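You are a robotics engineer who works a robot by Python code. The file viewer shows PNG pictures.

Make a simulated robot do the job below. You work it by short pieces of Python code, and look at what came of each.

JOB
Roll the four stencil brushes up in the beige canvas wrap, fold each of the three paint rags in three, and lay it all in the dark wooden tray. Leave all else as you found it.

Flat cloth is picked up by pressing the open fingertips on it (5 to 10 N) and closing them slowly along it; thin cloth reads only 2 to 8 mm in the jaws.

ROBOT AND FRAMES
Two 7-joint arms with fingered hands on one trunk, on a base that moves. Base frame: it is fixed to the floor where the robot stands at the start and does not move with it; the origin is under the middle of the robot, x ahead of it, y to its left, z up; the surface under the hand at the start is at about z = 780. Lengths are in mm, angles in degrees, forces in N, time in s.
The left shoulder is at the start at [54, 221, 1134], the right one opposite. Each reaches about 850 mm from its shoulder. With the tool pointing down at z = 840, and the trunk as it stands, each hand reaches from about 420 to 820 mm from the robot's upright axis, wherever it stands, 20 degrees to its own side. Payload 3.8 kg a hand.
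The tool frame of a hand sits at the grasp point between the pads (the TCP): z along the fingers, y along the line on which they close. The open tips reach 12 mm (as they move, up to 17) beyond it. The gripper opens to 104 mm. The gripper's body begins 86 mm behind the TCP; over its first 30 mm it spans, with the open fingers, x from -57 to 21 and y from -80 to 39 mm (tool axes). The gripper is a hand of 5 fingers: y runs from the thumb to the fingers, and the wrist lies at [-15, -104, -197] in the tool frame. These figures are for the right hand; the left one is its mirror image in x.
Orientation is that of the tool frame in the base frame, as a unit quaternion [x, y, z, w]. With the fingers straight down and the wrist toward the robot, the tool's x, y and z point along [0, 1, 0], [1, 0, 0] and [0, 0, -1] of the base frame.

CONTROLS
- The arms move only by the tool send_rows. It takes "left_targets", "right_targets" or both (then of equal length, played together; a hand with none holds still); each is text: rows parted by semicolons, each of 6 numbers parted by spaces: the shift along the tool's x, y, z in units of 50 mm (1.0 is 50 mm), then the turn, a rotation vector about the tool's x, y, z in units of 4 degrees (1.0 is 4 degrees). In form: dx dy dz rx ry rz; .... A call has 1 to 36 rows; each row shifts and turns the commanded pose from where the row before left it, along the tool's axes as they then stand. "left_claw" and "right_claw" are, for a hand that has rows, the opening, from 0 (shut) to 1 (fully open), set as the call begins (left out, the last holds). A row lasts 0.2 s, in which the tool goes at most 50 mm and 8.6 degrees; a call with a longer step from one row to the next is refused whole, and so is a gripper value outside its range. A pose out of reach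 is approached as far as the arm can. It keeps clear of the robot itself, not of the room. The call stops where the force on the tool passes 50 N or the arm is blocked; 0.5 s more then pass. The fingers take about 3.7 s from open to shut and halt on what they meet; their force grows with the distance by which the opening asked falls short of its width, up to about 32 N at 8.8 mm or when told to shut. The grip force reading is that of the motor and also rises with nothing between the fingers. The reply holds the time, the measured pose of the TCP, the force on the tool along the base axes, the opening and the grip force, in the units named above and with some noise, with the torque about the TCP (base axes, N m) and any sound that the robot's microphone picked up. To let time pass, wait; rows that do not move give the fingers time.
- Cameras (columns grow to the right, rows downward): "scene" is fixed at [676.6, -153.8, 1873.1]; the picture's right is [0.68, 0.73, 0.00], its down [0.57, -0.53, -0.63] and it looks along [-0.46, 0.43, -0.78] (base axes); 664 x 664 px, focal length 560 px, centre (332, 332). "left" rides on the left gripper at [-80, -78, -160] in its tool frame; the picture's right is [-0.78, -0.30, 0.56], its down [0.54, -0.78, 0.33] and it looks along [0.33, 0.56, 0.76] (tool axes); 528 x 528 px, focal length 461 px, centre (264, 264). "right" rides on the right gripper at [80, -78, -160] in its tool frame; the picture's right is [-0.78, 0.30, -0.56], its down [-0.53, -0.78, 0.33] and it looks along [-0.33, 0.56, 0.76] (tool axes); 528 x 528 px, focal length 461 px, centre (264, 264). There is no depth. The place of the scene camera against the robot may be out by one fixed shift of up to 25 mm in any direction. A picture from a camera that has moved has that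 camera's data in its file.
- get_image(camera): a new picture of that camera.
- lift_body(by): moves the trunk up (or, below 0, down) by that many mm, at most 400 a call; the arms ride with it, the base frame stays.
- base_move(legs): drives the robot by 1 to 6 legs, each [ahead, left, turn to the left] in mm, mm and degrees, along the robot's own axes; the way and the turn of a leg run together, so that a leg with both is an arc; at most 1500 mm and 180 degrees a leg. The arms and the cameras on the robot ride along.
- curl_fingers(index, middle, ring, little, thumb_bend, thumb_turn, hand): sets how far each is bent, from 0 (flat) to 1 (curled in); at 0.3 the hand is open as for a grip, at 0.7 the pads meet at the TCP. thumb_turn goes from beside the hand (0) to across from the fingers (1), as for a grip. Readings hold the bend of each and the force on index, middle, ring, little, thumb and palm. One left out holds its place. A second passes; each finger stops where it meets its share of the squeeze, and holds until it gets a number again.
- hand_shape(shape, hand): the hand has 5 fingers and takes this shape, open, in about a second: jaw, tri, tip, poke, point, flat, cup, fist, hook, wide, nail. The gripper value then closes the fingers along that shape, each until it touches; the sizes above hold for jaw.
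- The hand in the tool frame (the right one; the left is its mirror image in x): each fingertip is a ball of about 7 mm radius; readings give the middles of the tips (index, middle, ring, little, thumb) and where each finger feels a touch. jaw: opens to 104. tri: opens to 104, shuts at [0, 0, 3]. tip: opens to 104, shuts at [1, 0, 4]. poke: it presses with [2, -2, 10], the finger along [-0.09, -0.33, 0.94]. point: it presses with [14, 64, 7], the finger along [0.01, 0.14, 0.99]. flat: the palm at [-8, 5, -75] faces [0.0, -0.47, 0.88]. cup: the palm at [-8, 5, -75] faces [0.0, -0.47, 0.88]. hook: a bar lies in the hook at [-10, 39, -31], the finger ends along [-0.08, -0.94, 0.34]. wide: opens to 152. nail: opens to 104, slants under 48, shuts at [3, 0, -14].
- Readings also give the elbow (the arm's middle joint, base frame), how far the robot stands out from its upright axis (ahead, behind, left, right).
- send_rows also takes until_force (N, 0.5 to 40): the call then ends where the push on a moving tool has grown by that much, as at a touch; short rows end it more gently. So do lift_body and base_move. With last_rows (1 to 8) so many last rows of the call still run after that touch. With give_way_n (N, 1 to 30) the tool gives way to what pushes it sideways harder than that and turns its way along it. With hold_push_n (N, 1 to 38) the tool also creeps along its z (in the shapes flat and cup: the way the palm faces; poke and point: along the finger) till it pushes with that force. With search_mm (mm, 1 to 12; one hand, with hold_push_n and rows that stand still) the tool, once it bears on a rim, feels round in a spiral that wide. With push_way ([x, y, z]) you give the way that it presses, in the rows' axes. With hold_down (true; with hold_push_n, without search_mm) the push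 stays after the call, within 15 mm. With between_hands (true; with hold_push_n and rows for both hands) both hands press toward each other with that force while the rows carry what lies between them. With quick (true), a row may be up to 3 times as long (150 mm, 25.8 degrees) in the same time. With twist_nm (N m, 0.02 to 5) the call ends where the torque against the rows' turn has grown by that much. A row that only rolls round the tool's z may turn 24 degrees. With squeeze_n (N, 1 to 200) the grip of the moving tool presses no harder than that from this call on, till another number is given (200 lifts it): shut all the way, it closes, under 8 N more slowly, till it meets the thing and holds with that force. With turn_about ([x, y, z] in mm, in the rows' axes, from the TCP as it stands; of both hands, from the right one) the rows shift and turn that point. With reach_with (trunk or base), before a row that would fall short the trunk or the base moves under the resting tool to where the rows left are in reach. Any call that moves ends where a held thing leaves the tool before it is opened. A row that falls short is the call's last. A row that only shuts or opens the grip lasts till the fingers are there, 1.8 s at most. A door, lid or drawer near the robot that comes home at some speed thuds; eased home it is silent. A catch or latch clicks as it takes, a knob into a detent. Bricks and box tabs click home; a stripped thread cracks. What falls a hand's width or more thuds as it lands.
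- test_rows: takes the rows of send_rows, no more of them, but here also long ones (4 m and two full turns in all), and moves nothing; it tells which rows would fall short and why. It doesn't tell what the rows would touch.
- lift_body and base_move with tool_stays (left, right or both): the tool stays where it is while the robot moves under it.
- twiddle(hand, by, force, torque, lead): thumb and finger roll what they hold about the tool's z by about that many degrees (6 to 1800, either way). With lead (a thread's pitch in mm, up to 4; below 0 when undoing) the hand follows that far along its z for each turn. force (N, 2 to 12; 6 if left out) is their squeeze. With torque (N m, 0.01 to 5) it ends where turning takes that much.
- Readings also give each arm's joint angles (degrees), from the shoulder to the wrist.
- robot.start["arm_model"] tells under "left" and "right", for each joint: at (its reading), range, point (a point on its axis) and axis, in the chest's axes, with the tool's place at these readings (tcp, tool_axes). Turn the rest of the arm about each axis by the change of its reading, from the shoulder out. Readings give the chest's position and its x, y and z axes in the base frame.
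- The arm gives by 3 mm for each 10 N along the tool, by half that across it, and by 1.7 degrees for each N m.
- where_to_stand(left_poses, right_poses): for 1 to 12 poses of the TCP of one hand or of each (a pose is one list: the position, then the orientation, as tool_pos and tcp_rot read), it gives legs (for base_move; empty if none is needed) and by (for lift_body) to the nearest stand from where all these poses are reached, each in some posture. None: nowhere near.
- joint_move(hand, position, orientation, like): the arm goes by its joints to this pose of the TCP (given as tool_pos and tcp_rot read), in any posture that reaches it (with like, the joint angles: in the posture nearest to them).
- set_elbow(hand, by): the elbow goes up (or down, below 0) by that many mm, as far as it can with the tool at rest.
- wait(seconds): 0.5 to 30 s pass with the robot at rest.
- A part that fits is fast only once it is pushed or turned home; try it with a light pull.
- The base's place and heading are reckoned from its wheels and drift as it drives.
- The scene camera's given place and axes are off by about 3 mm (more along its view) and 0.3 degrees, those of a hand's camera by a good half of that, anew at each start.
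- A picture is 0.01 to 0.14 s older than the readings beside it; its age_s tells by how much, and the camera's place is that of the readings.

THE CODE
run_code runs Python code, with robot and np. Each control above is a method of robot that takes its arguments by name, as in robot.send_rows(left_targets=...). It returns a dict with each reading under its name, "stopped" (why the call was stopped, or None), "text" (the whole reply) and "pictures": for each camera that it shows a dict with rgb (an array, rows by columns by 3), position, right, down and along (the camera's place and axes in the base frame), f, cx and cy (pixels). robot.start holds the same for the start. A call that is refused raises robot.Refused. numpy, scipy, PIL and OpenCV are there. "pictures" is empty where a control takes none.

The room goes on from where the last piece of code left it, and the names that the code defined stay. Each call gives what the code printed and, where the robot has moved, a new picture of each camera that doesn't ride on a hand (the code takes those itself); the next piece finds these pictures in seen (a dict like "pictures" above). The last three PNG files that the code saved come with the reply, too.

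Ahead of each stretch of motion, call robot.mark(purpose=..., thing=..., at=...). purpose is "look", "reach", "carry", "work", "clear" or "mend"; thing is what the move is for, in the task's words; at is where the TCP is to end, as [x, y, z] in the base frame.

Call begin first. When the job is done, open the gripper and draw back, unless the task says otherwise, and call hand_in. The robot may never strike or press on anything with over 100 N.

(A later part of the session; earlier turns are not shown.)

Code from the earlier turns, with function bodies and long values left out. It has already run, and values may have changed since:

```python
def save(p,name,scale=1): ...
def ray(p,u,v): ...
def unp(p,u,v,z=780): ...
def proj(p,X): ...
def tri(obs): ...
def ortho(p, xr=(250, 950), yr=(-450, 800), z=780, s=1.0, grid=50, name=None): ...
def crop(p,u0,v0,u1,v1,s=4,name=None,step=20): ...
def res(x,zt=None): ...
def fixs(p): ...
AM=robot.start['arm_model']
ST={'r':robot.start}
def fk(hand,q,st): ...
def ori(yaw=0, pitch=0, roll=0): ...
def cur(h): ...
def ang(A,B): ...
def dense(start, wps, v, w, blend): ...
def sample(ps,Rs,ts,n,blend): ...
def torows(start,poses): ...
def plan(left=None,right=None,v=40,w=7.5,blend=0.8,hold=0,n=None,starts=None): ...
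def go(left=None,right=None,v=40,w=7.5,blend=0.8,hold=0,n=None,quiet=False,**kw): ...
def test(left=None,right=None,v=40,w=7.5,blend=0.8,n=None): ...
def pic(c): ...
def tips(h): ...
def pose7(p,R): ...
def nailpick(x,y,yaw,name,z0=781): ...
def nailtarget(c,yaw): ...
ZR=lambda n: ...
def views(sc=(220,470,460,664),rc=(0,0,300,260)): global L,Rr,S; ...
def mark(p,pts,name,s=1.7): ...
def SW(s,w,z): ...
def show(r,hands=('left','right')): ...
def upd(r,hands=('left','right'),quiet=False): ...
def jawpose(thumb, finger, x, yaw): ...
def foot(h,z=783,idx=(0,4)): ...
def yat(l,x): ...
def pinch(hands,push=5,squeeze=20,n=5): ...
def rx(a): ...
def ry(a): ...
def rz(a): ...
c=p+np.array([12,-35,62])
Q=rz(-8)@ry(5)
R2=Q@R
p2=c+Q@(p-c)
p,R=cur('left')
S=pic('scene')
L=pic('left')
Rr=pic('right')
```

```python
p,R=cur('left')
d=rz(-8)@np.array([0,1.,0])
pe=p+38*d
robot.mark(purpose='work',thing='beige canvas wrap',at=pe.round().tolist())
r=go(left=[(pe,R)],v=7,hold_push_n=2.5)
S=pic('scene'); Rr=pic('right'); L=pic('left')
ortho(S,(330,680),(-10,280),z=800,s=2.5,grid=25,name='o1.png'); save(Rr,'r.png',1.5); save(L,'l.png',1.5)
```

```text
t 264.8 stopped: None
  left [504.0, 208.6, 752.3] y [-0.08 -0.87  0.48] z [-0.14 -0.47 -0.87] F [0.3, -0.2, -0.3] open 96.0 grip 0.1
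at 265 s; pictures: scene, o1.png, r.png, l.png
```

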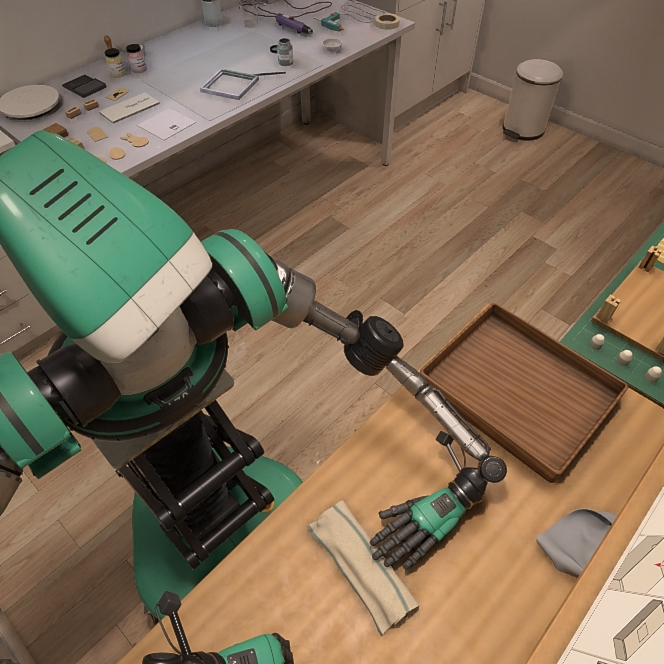

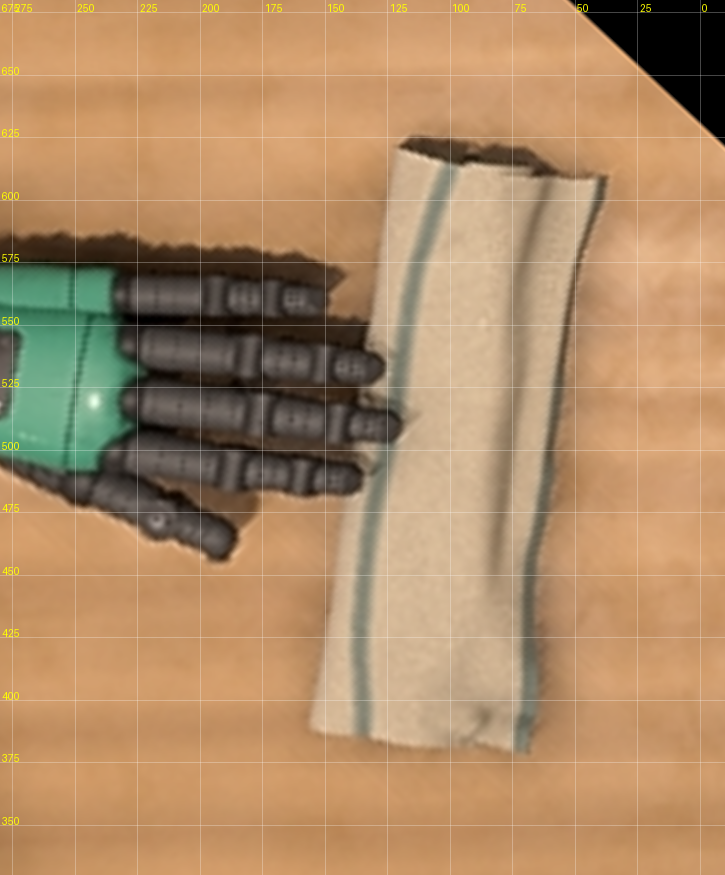

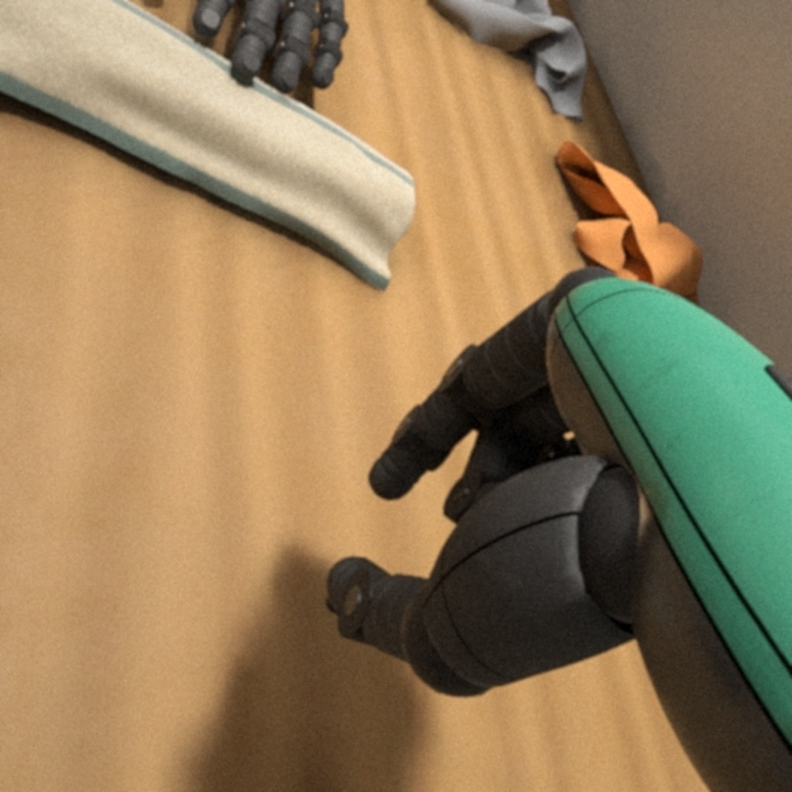

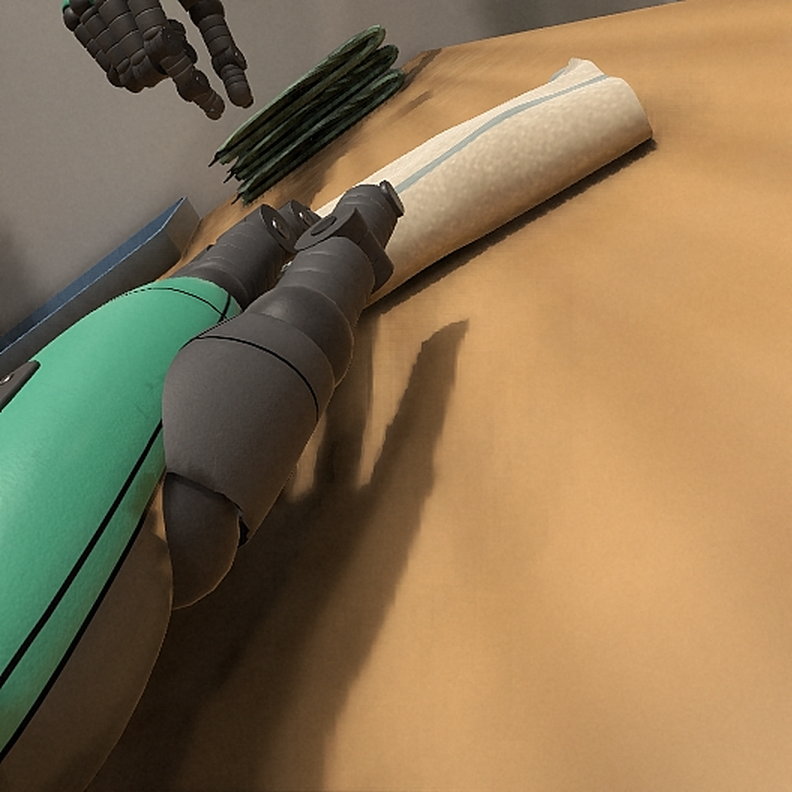

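```python
crop(S,410,290,640,490,4.5,'c1.png',20)
ortho(S,(240,700),(440,850),z=815,s=2.2,grid=25,name='o1.png')
ortho(S,(240,700),(440,850),z=788,s=2.2,grid=25,name='o2.png')
print(AM['left']['range'],AM['right']['range'])
```

```text
[[-66.0, 170.0], [-23.0, 147.0], [-147.0, 147.0], [2.0, 144.0], [-164.0, 164.0], [-115.0, 115.0], [-172.0, 172.0]] [[-66.0, 170.0], [-23.0, 147.0], [-147.0, 147.0], [2.0, 144.0], [-164.0, 164.0], [-115.0, 115.0], [-172.0, 172.0]]
at 265 s; pictures: c1.png, o1.png, o2.png
```

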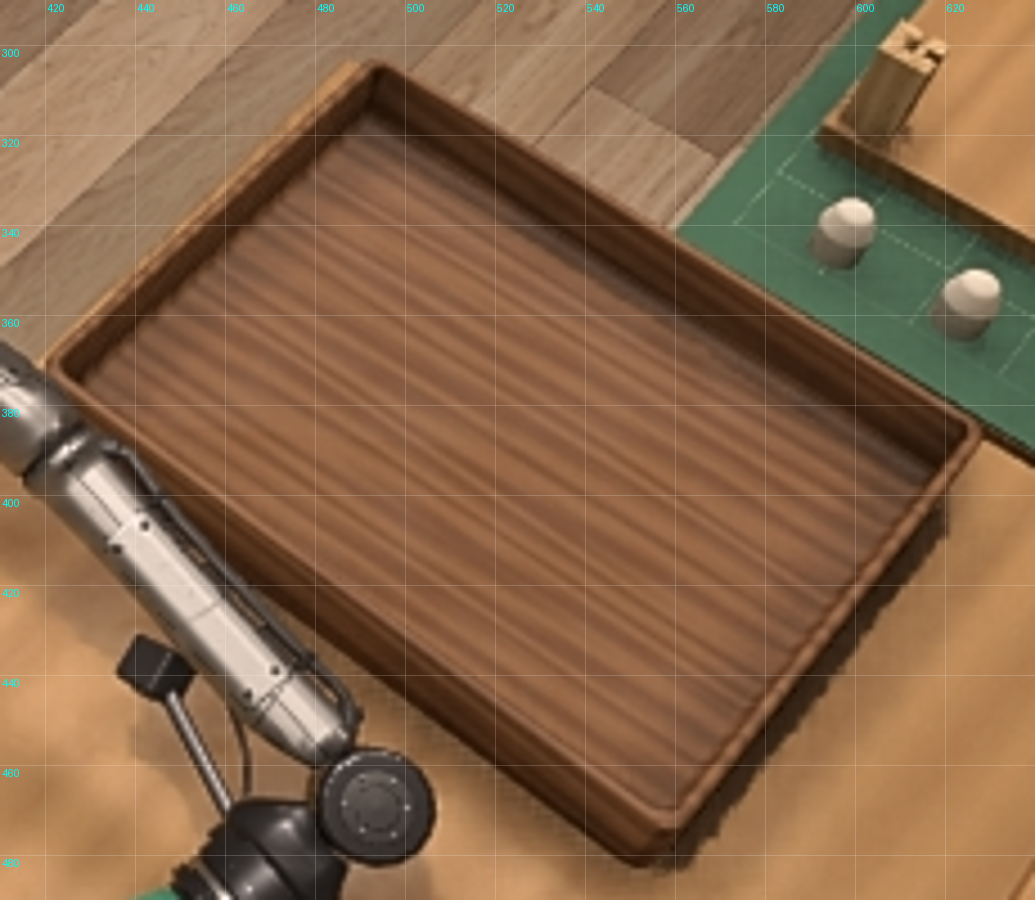

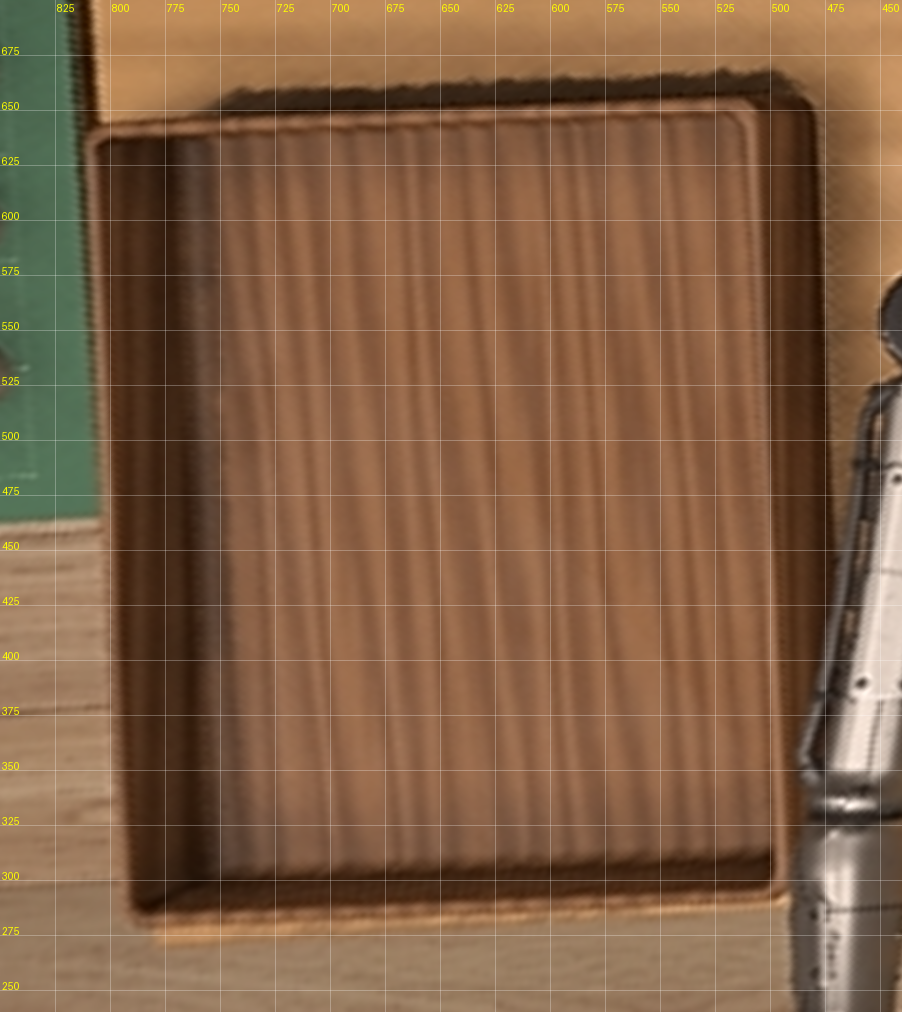

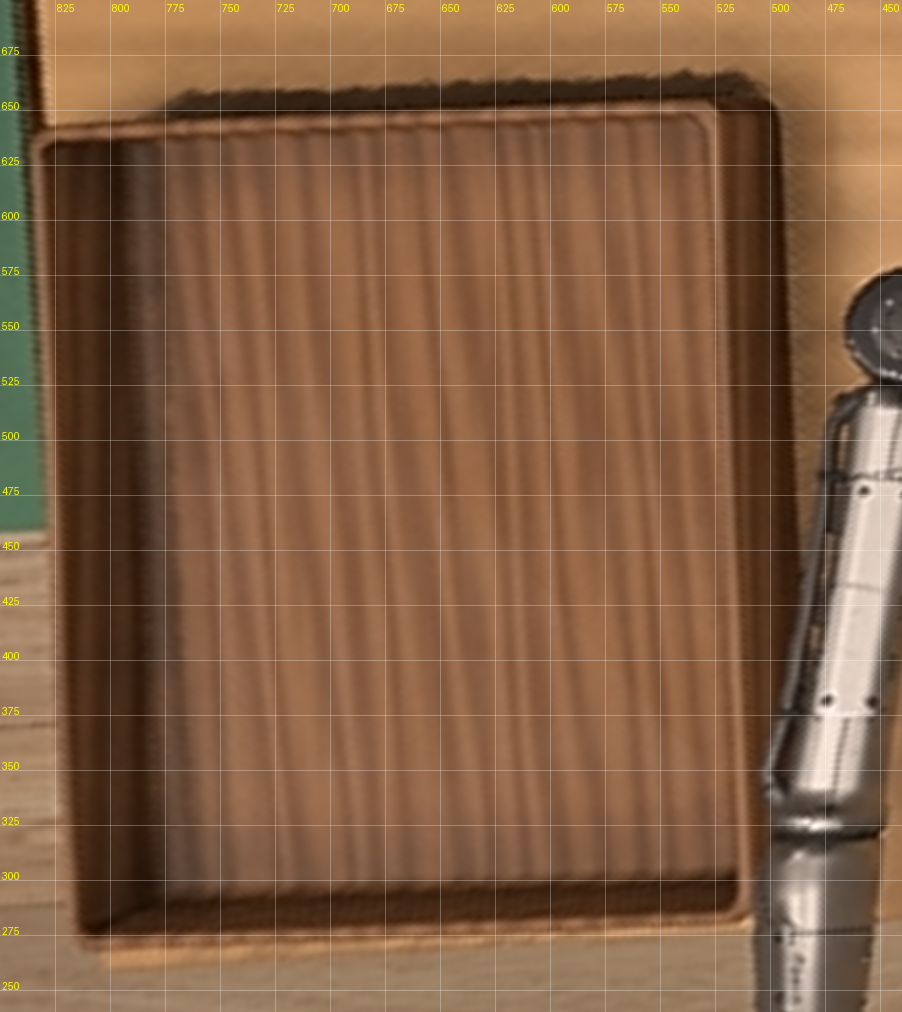

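```python
TRAY=np.array([[292,778],[637,793],[649,508],[304,493.]])
p,R=cur('left')
Rg=ori(-97,5)
G=np.array([497,104,805.])
robot.mark(purpose='reach',thing='rolled canvas wrap',at=G.tolist())
W=[(p+[0,0,35],R),(G+[0,8,50],Rg)]
test(left=W+[(G,Rg)])
r=go(left=W,v=30,w=6)
r=upd(robot.hand_shape(shape='jaw',hand='left'),['left'])
S=pic('scene'); Rr=pic('right'); L=pic('left')
t=tips('left'); print(t)
pts=[np.r_[x[:2]-[0,8],787] for x in t]
mark(L,pts,'l.png'); mark(Rr,pts,'r.png'); ortho(L,(330,680),(-10,280),z=797,s=2.5,grid=25,name='o1.png')
```

```text
every row is in reach
left fingertips at the last pose, as now bent (base frame): [[473.0, 13.0, 838.0], [495.0, 0.0, 834.0], [517.0, 5.0, 837.0], [543.0, 26.0, 847.0], [450.0, 58.0, 856.0]]
t 266.6 stopped: None
  left [496.7, 111.2, 854.2] y [-0.12 -0.99  0.08] z [-0.01 -0.08 -1.  ] F [0.4, -0.2, 0.0] open 96.0 grip 0.1
t 267.5 stopped: None
  left [496.8, 111.6, 854.0] y [-0.12 -0.99  0.09] z [-0.01 -0.09 -1.  ] F [0.1, 0.0, -0.1] open 99.0 grip 0.1
[[483.5  55.8 855.6]
 [500.2  48.6 856.7]
 [517.   45.5 860.4]
 [533.7  49.  880.5]
 [493.9 163.2 845.3]]
at 268 s; pictures: scene, l.png, r.png, o1.png
```

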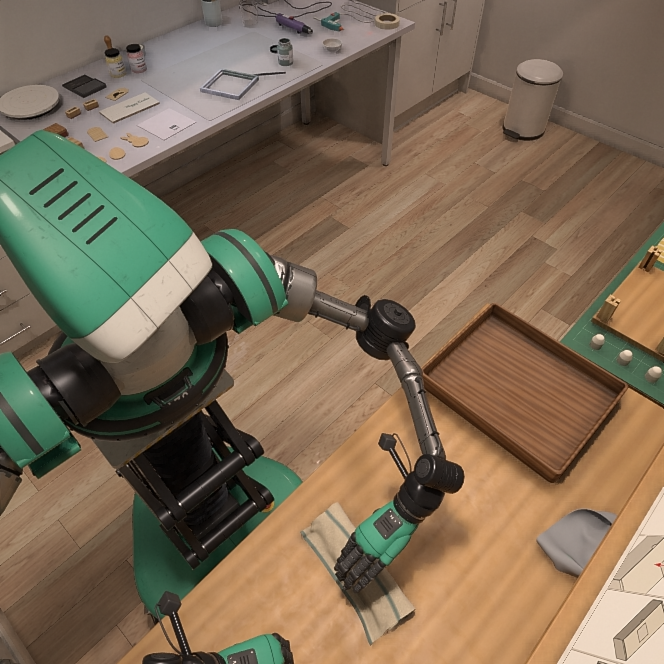

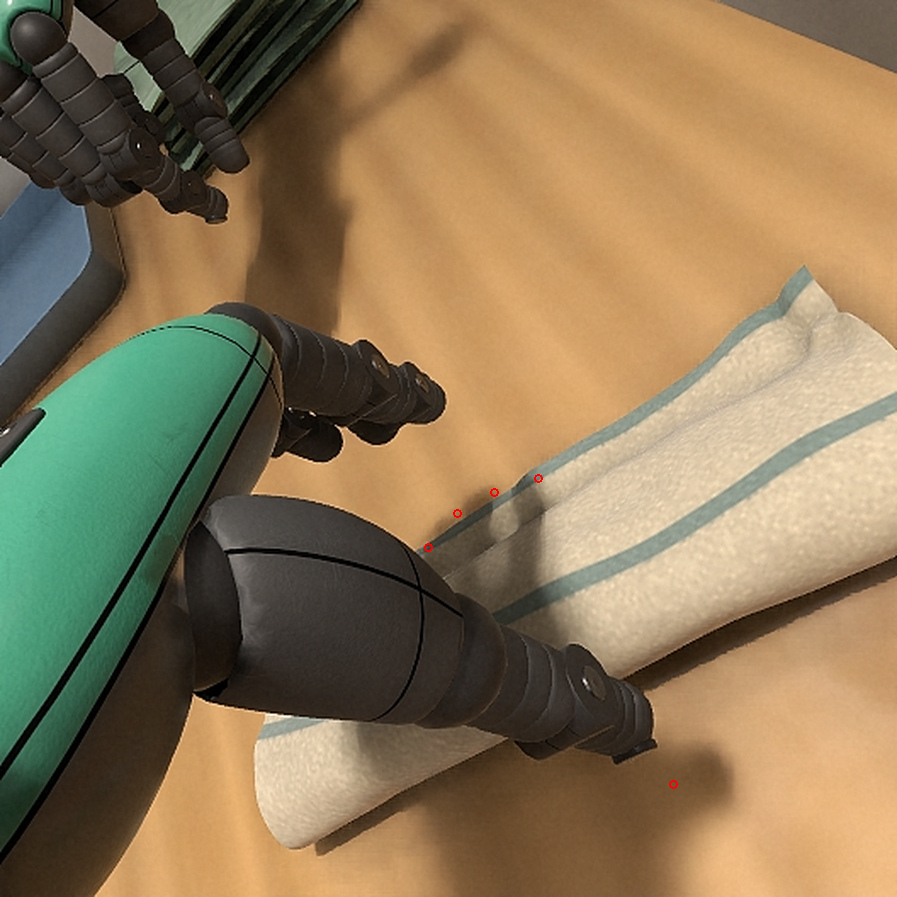

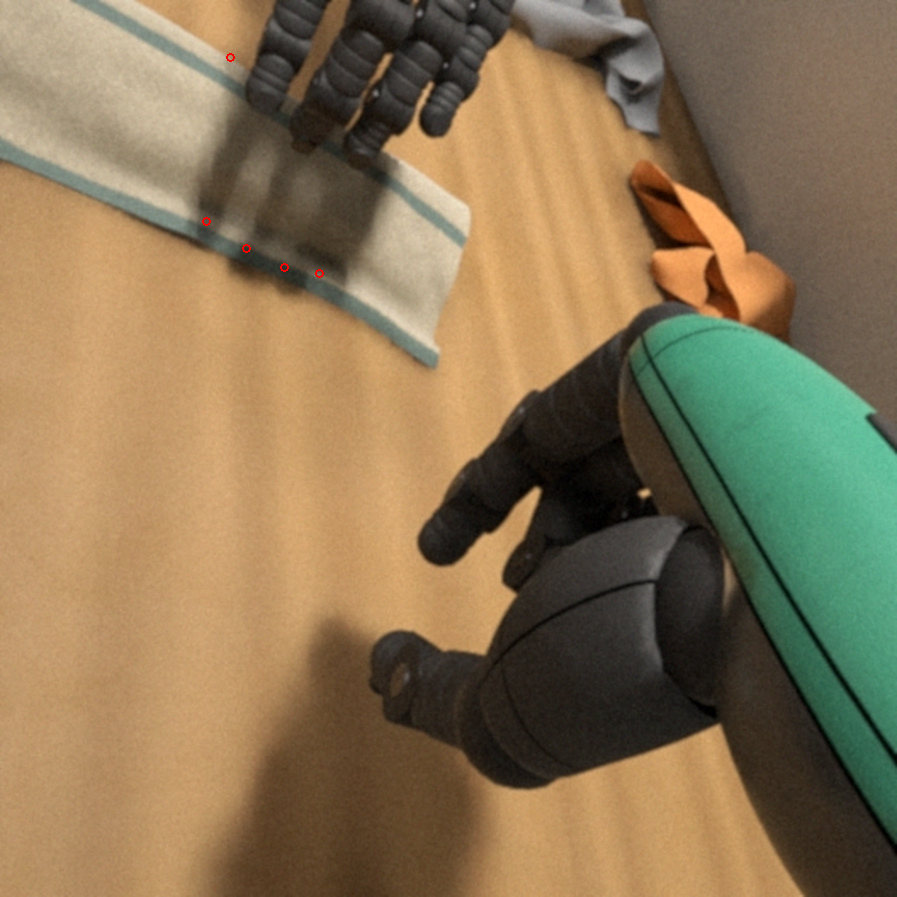

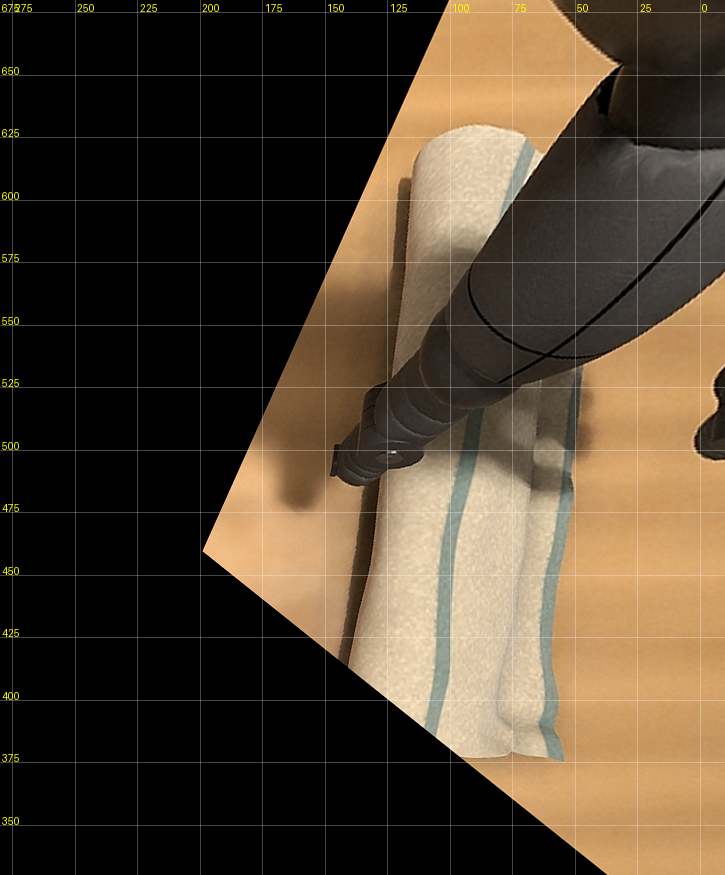

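```python
ortho(S,(330,680),(-10,280),z=797,s=2.5,grid=25,name='o1.png')
crop(S,290,490,430,655,6,'c1.png',20)
crop(Rr,0,0,330,240,3,'c2.png',20)
```

```text
at 268 s; pictures: o1.png, c1.png, c2.png
```

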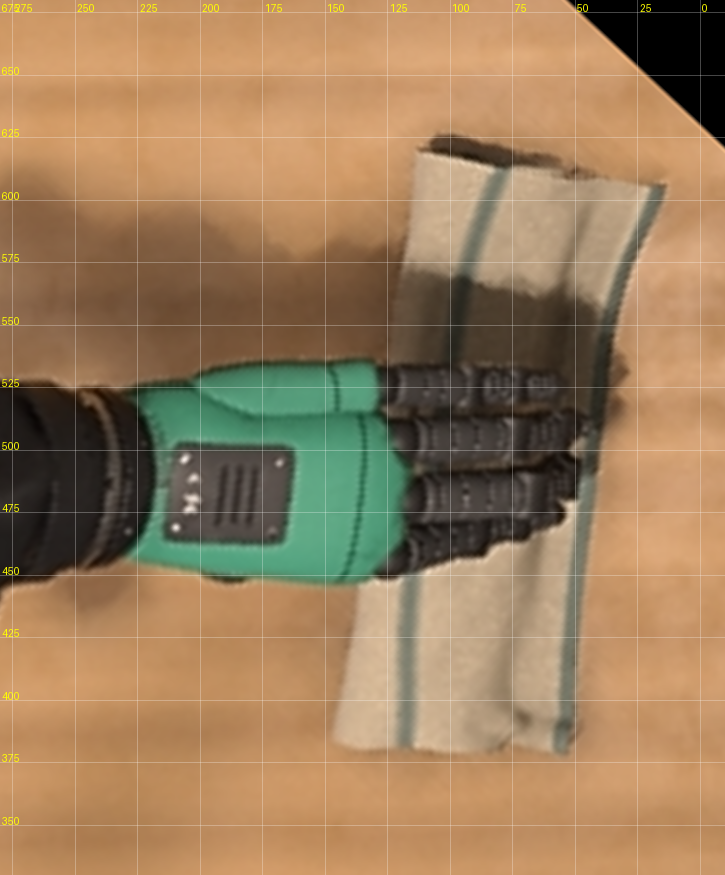

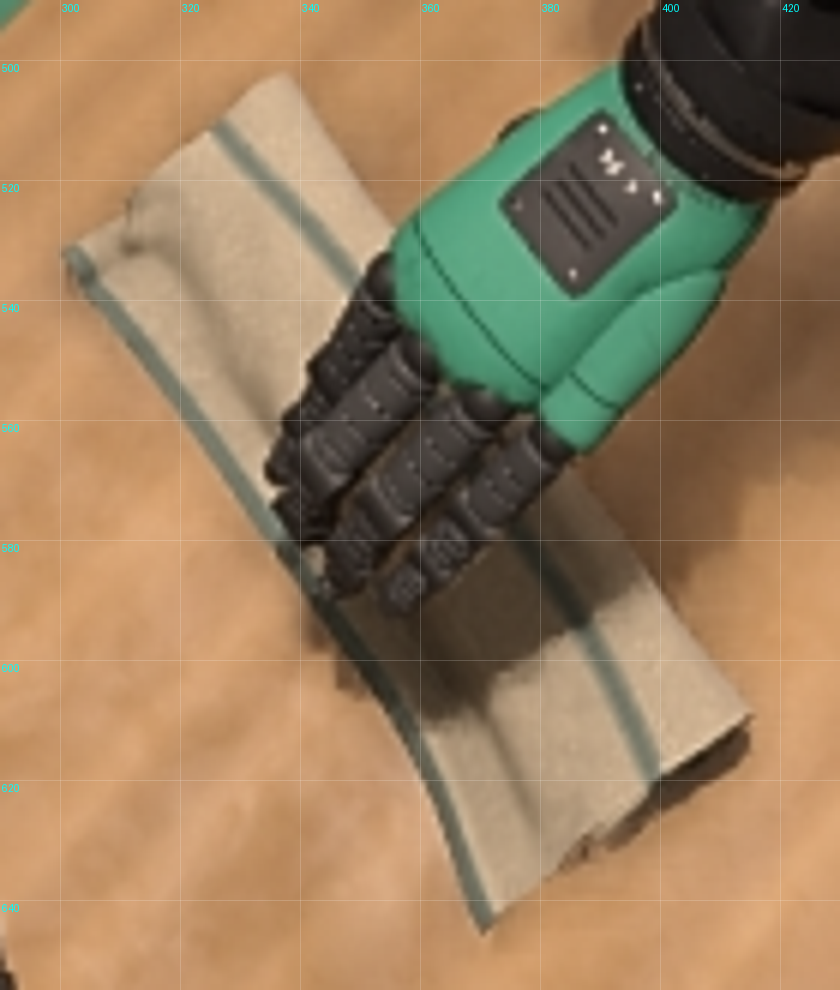

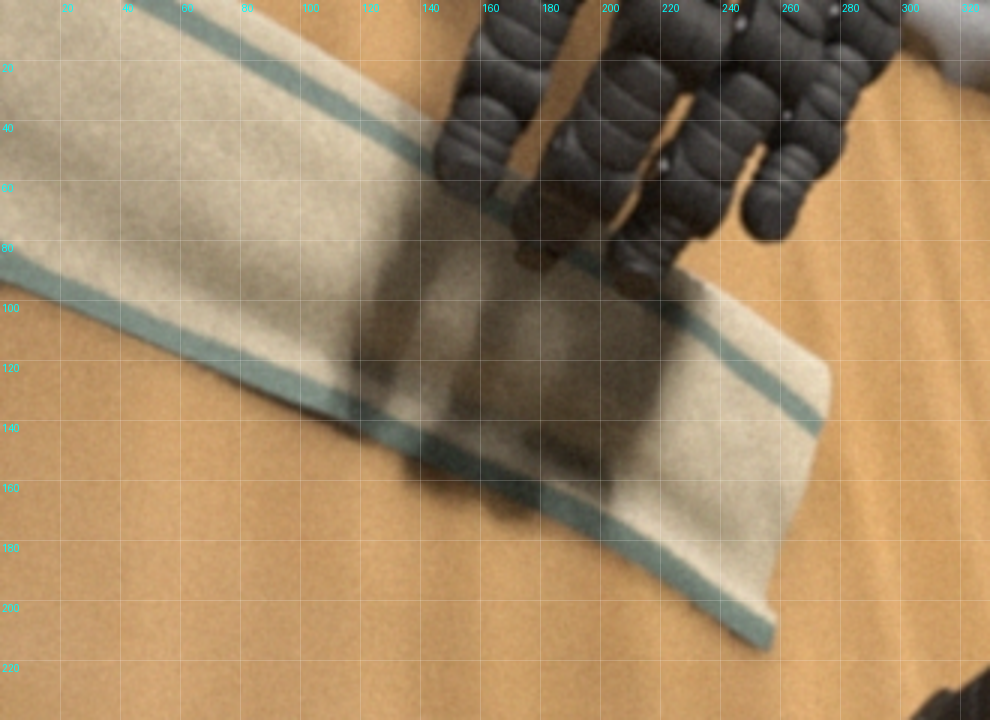

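```python
G=np.array([496,100,805.])
robot.mark(purpose='reach',thing='rolled canvas wrap',at=G.tolist())
r=go(left=[(G+[0,0,22],Rg,16),(G,Rg,8)],left_claw=0.8)
print(tips('left'))
r=upd(robot.send_rows(left_targets=ZR(3),left_claw=0,squeeze_n=10),['left'])
print(tips('left'),r['left_finger forces'])
S=pic('scene'); Rr=pic('right'); L=pic('left')
save(L,'l.png',1.6); crop(Rr,0,0,330,240,3,'c2.png',0); ortho(S,(330,680),(-10,280),z=797,s=2.5,grid=25,name='o1.png')
```

```text
t 269.1 stopped: None
  left [496.4, 100.5, 805.7] y [-0.12 -0.99  0.09] z [-0.01 -0.09 -1.  ] F [0.2, 0.1, 0.3] open 88.0 grip 0.0
[[485.2  53.5 802.9]
 [501.   50.6 805.9]
 [518.   48.5 810. ]
 [533.   47.6 825. ]
 [502.5 149.5 798.3]]
t 272.4 stopped: None
  left [496.4, 100.1, 808.9] y [-0.12 -0.99  0.09] z [-0.   -0.09 -1.  ] F [0.25, -0.21, 1.8] open 51.5 grip 9.9
[[485.7  53.3 807.6]
 [504.   74.1 806.4]
 [520.7  65.1 811.3]
 [534.8  56.1 824.8]
 [498.4 122.5 804.9]] [0.0, 0.0, 0.0, 0.1, 0.0, 0.0]
at 273 s; pictures: scene, l.png, c2.png, o1.png
```

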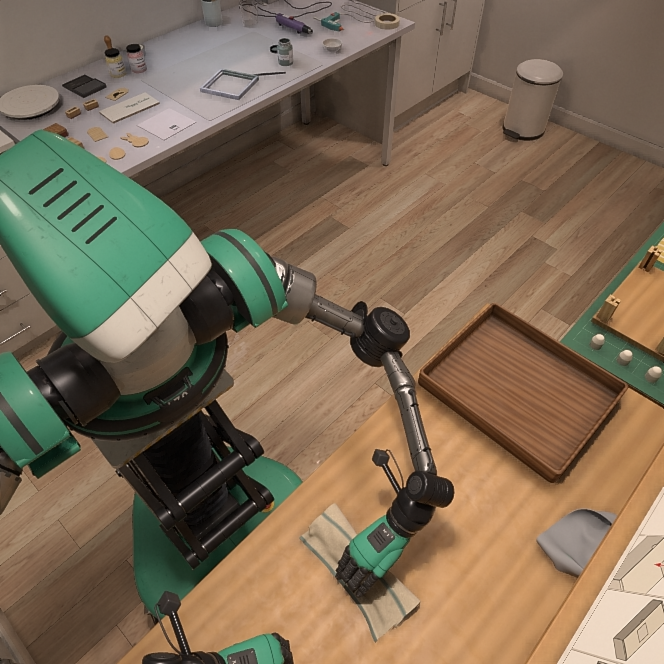

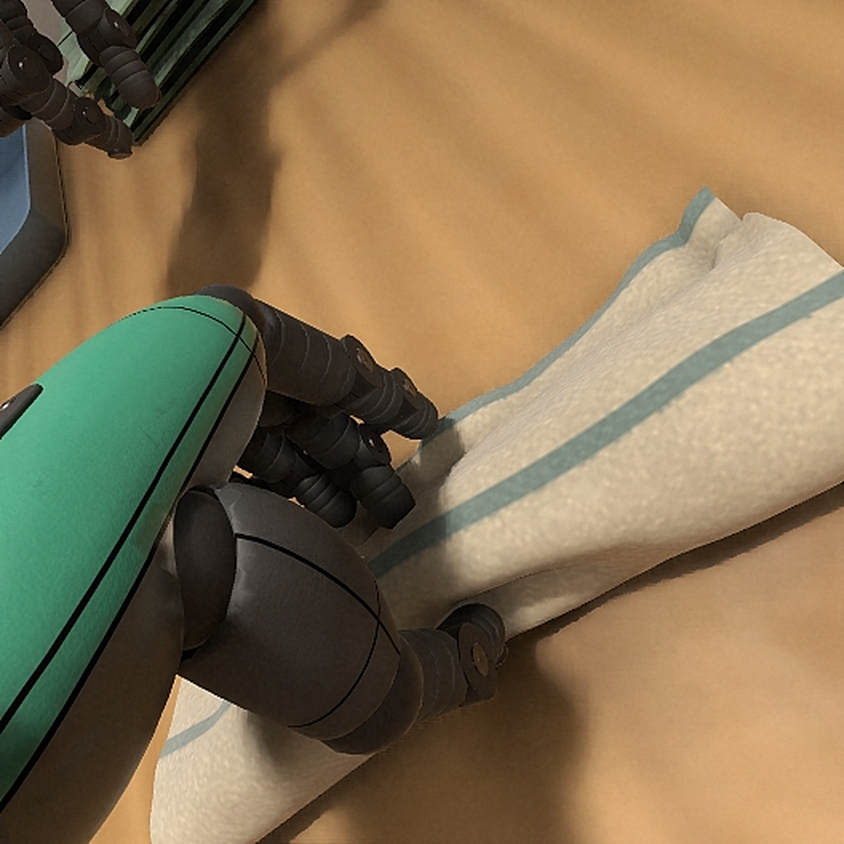

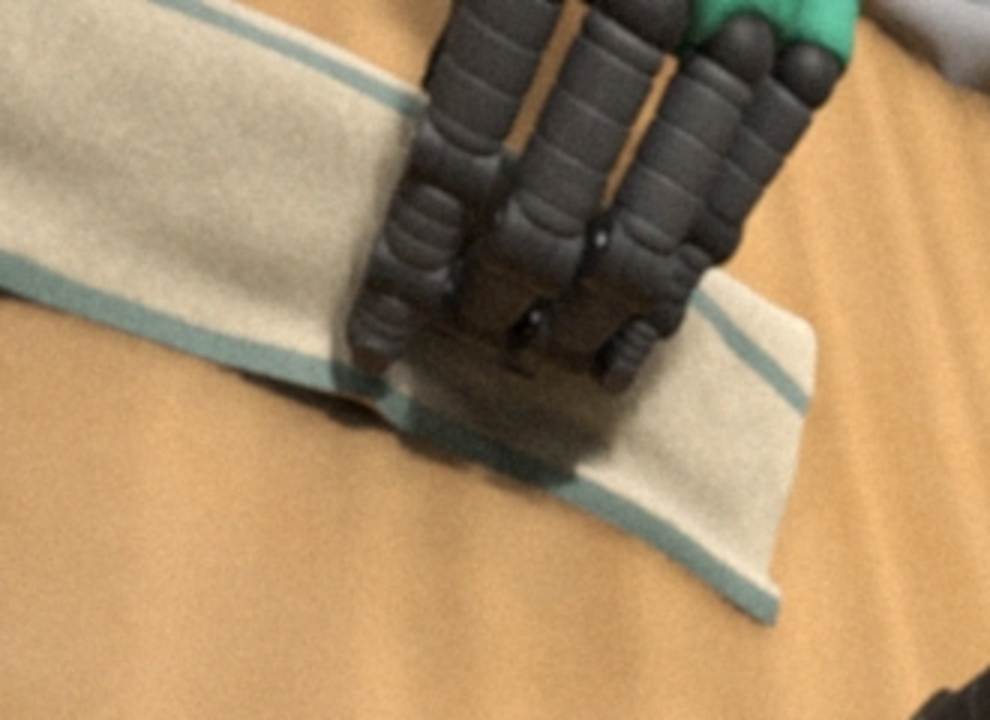

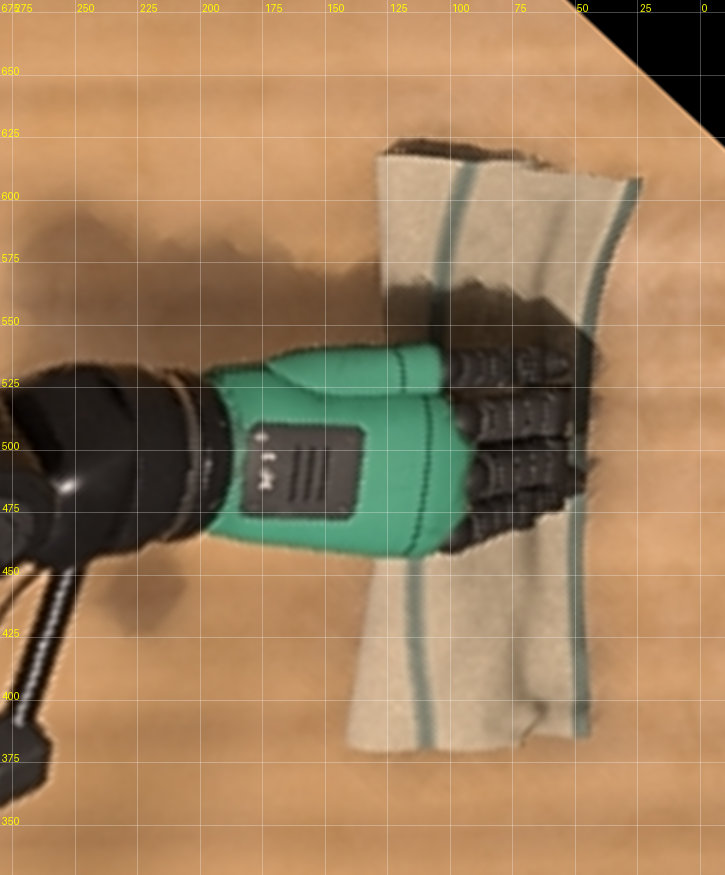

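```python
print(r['text'])
crop(L,150,180,400,430,4,'c1.png',0)
```

```text
t: 272.4
left_tool_pos: [496.4, 100.1, 808.9]
left_tcp_rot: [0.997, -0.06, 0.001, 0.045]
left_wrist_force: [1.2, 0.2, 7.4]
left_mean force: [0.25, -0.21, 1.8]
left_torque: [-0.01, 0.01, -0.04]
left_opening: 51.5
left_grasp_force: 9.9
left_shape: jaw
left_bend: [0.37, 0.57, 0.51, 0.45, 0.56, 1.0]
left_finger forces: [0.0, 0.0, 0.0, 0.1, 0.0, 0.0]
left_fingertips: [[-5.0, 47.4, 5.5], [10.6, 24.6, 4.8], [28.3, 31.9, 0.7], [43.5, 40.3, -12.0], [-0.7, -22.8, 2.0]]
left_joint angles: [57.0, 40.0, -53.9, 86.9, 96.5, -73.8, -65.6]
left_elbow: [244.2, 390.0, 989.9]
right_tool_pos: [509.3, -130.6, 870.0]
right_tcp_rot: [0.216, 0.974, 0.067, 0.015]
right_wrist_force: [-0.1, 0.4, 0.2]
right_mean force: [-0.08, 0.52, 0.24]
right_torque: [-0.1, -0.01, -0.02]
right_opening: 20.9
right_grasp_force: 0.1
right_shape: tip
right_bend: [0.62, 0.93, 0.95, 0.96, 0.62, 1.0]
right_finger forces: [0.0, 0.0, 0.0, 0.0, 0.0, 0.0]
right_fingertips: [[-0.3, 17.1, 4.5], [-8.4, -4.5, -46.5], [-24.7, -7.1, -55.0], [-36.8, -7.9, -61.4], [0.0, -17.5, 2.9]]
right_joint angles: [77.5, 60.6, -78.4, 105.2, 99.2, -44.9, -30.4]
right_elbow: [212.9, -461.0, 1081.2]
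left joints allow a turn about the tool's z of: [120.0, -150.0]
trunk travel left (down, up): [-215.0, 242.0]
robot x, y, heading: [-1.3, 0.9, 0.1]
stands out: [570.0, 320.0, 470.0, 530.0]
chest position: [13.8, -0.3, 1142.0]
chest axes: [[0.9883, 0.0, -0.1524], [0.0, 1.0, 0.0002], [0.1524, -0.0002, 0.9883]]
at 273 s; pictures: c1.png
```

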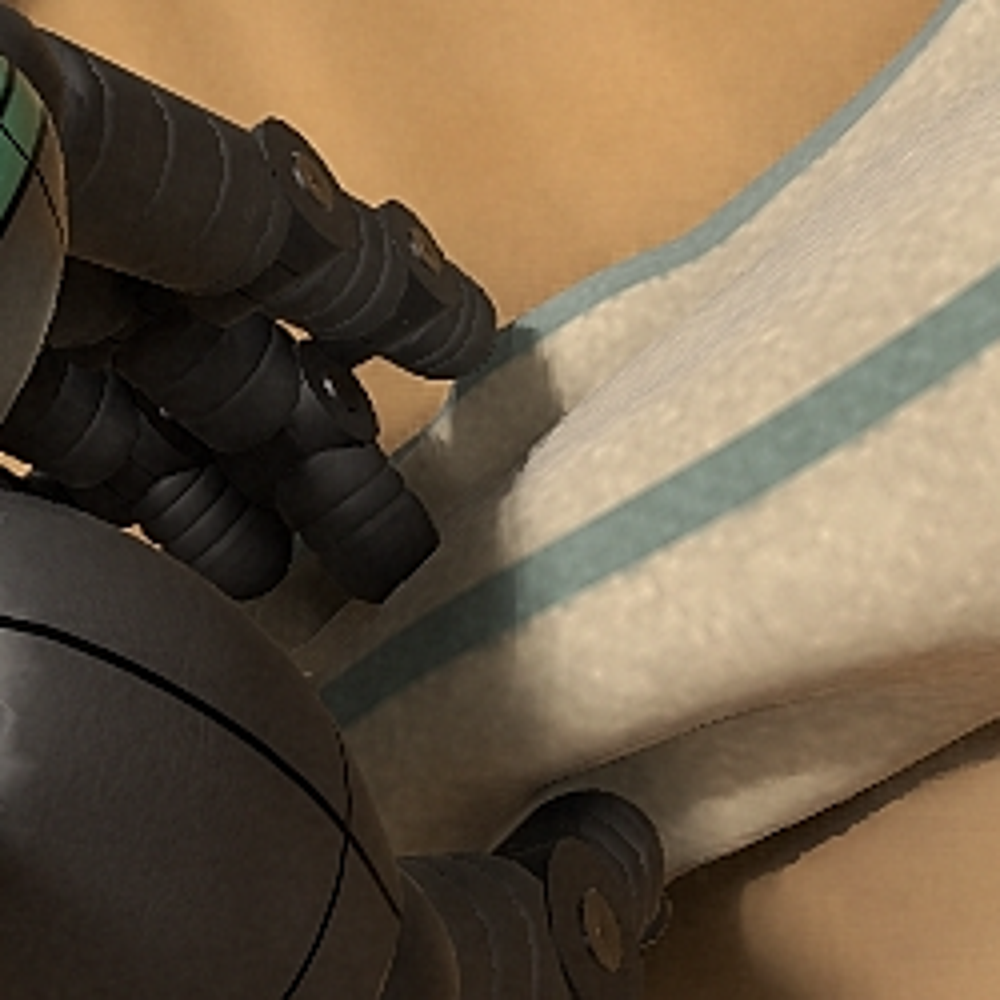

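```python
G=np.array([496,100,797.5])
robot.mark(purpose='reach',thing='rolled canvas wrap',at=G.tolist())
r=upd(robot.send_rows(left_targets=ZR(1),left_claw=0.68),['left'])
r=go(left=[(G,ori(-95,4))],v=5)
print(tips('left'))
r=upd(robot.send_rows(left_targets=ZR(3),left_claw=0,squeeze_n=12),['left'])
print(tips('left'),r['left_finger forces'],r['left_wrist_force'])
S=pic('scene'); Rr=pic('right'); L=pic('left')
save(L,'l.png',1.6); crop(Rr,0,0,330,240,3,'c2.png',0); ortho(S,(330,680),(-10,280),z=797,s=2.5,grid=25,name='o1.png')
```

```text
t 274.6 stopped: None
  left [496.9, 99.9, 810.5] y [-0.12 -0.99  0.09] z [-0.   -0.09 -1.  ] F [-0.1, 0.13, 2.18] open 70.8 grip 0.1
t 275.6 stopped: None
  left [496.2, 99.7, 798.2] y [-0.09 -0.99  0.05] z [-0.01 -0.05 -1.  ] F [1.0, -0.7, 11.3] open 70.6 grip 0.0
[[485.9  58.5 796.3]
 [504.3  57.  796.2]
 [519.7  55.3 799. ]
 [534.   52.6 812.8]
 [500.7 143.7 792.6]]
t 279.4 stopped: None
  left [495.7, 100.2, 798.0] y [-0.09 -0.99  0.06] z [-0.02 -0.06 -1.  ] F [0.91, 1.13, 10.94] open 9.8 grip 12.0
[[490.5  99.4 793.7]
 [506.1  97.8 793.9]
 [522.   93.  798.7]
 [538.3  94.9 809.7]
 [496.9 129.1 793.1]] [0.2, 0.0, 0.0, 0.0, 5.0, 0.0] [0.3, 1.5, 10.8]
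at 281 s; pictures: scene, l.png, c2.png, o1.png
```

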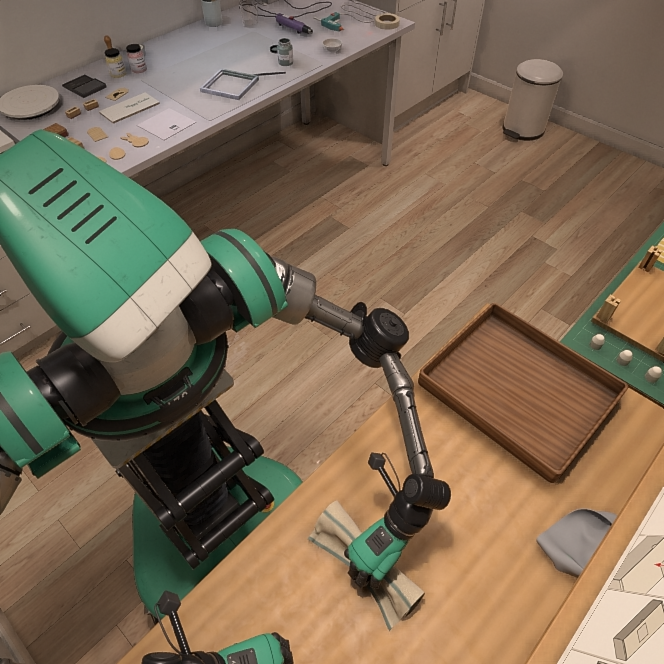

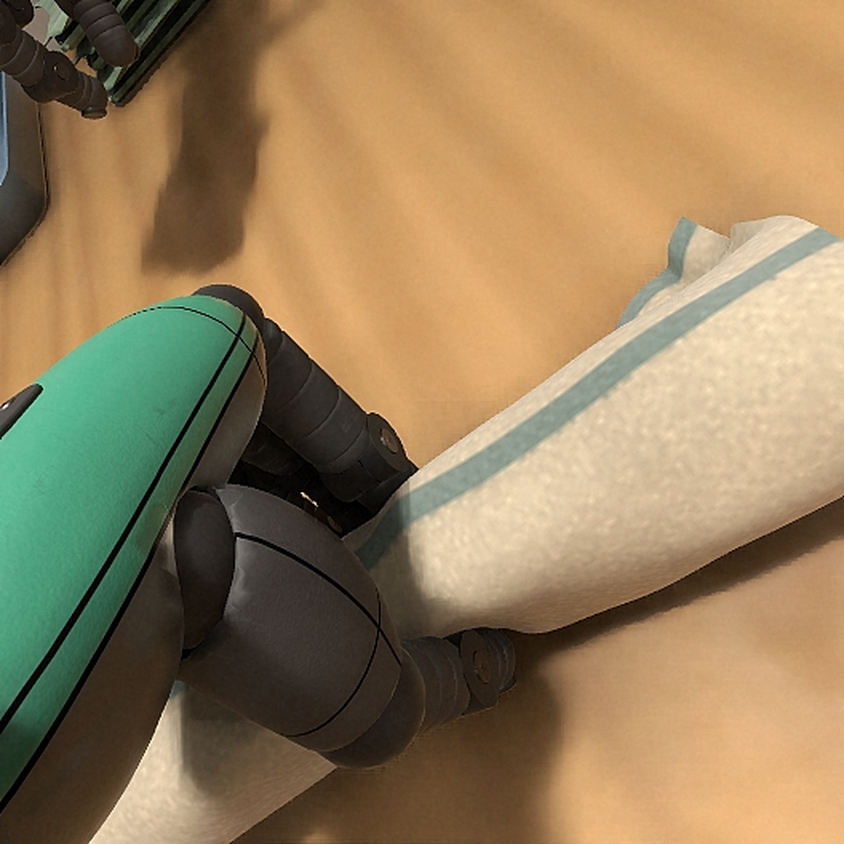

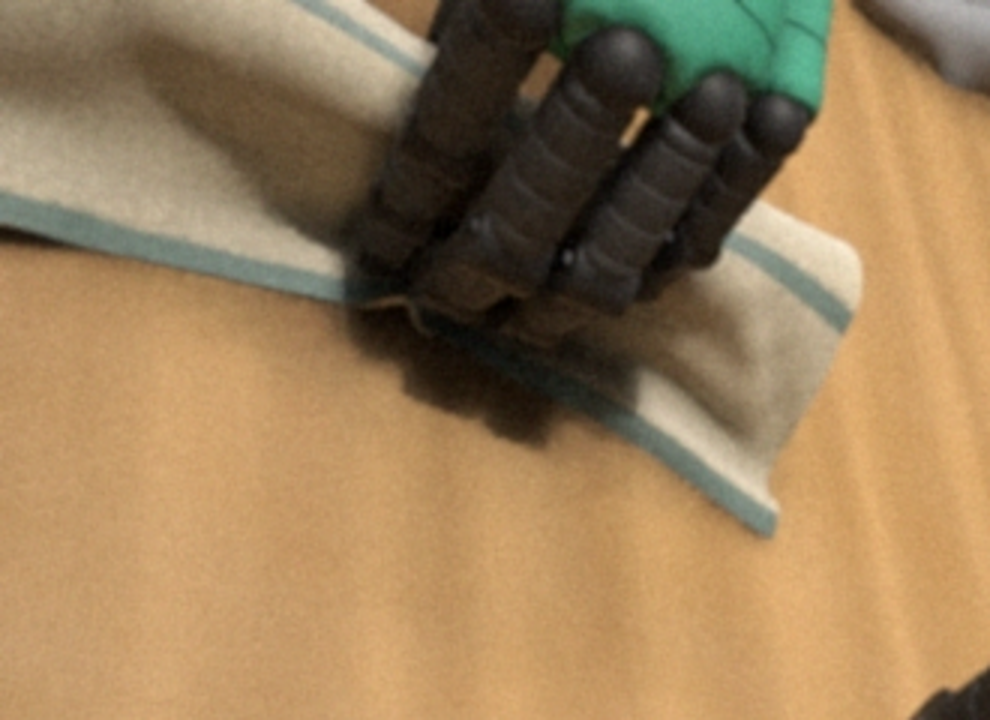

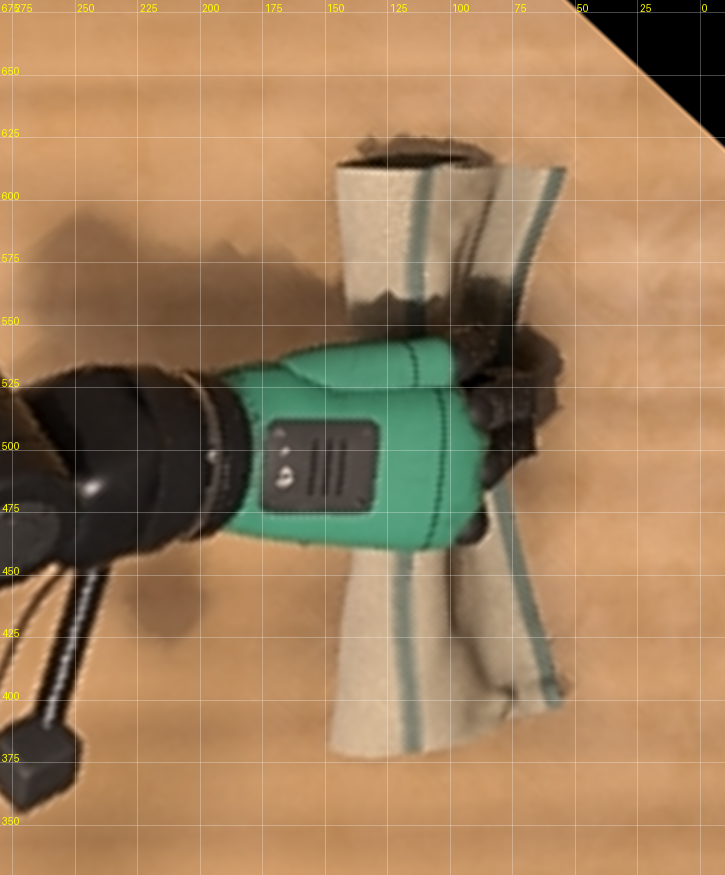

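```python
p,R=cur('left')
robot.mark(purpose='carry',thing='rolled canvas wrap',at=[335,636,815])
r=go(left=[(p+[0,0,20],R,7),(p+[0,10,85],R,20)])
print(tips('left'),r['left_finger forces'],r['left_wrist_force'],r['left_torque'])
S=pic('scene'); Rr=pic('right'); L=pic('left')
save(L,'l.png',1.6); save(Rr,'r.png',1.6); crop(S,270,440,470,660,4,'c1.png',0)
```

```text
t 282.5 stopped: None
  left [495.4, 111.4, 877.8] y [-0.09 -0.99  0.07] z [-0.02 -0.07 -1.  ] F [0.3, 0.3, -0.7] open 6.3 grip 12.6
[[491.  112.  875.8]
 [505.5 111.3 873.8]
 [521.8 104.5 878.7]
 [538.1 106.1 889.5]
 [496.4 138.9 872.8]] [0.7, 0.1, 0.1, 0.1, 2.9, 0.0] [0.3, 0.3, -0.7] [-0.06, 0.04, -0.01]
at 283 s; pictures: scene, l.png, r.png, c1.png
```

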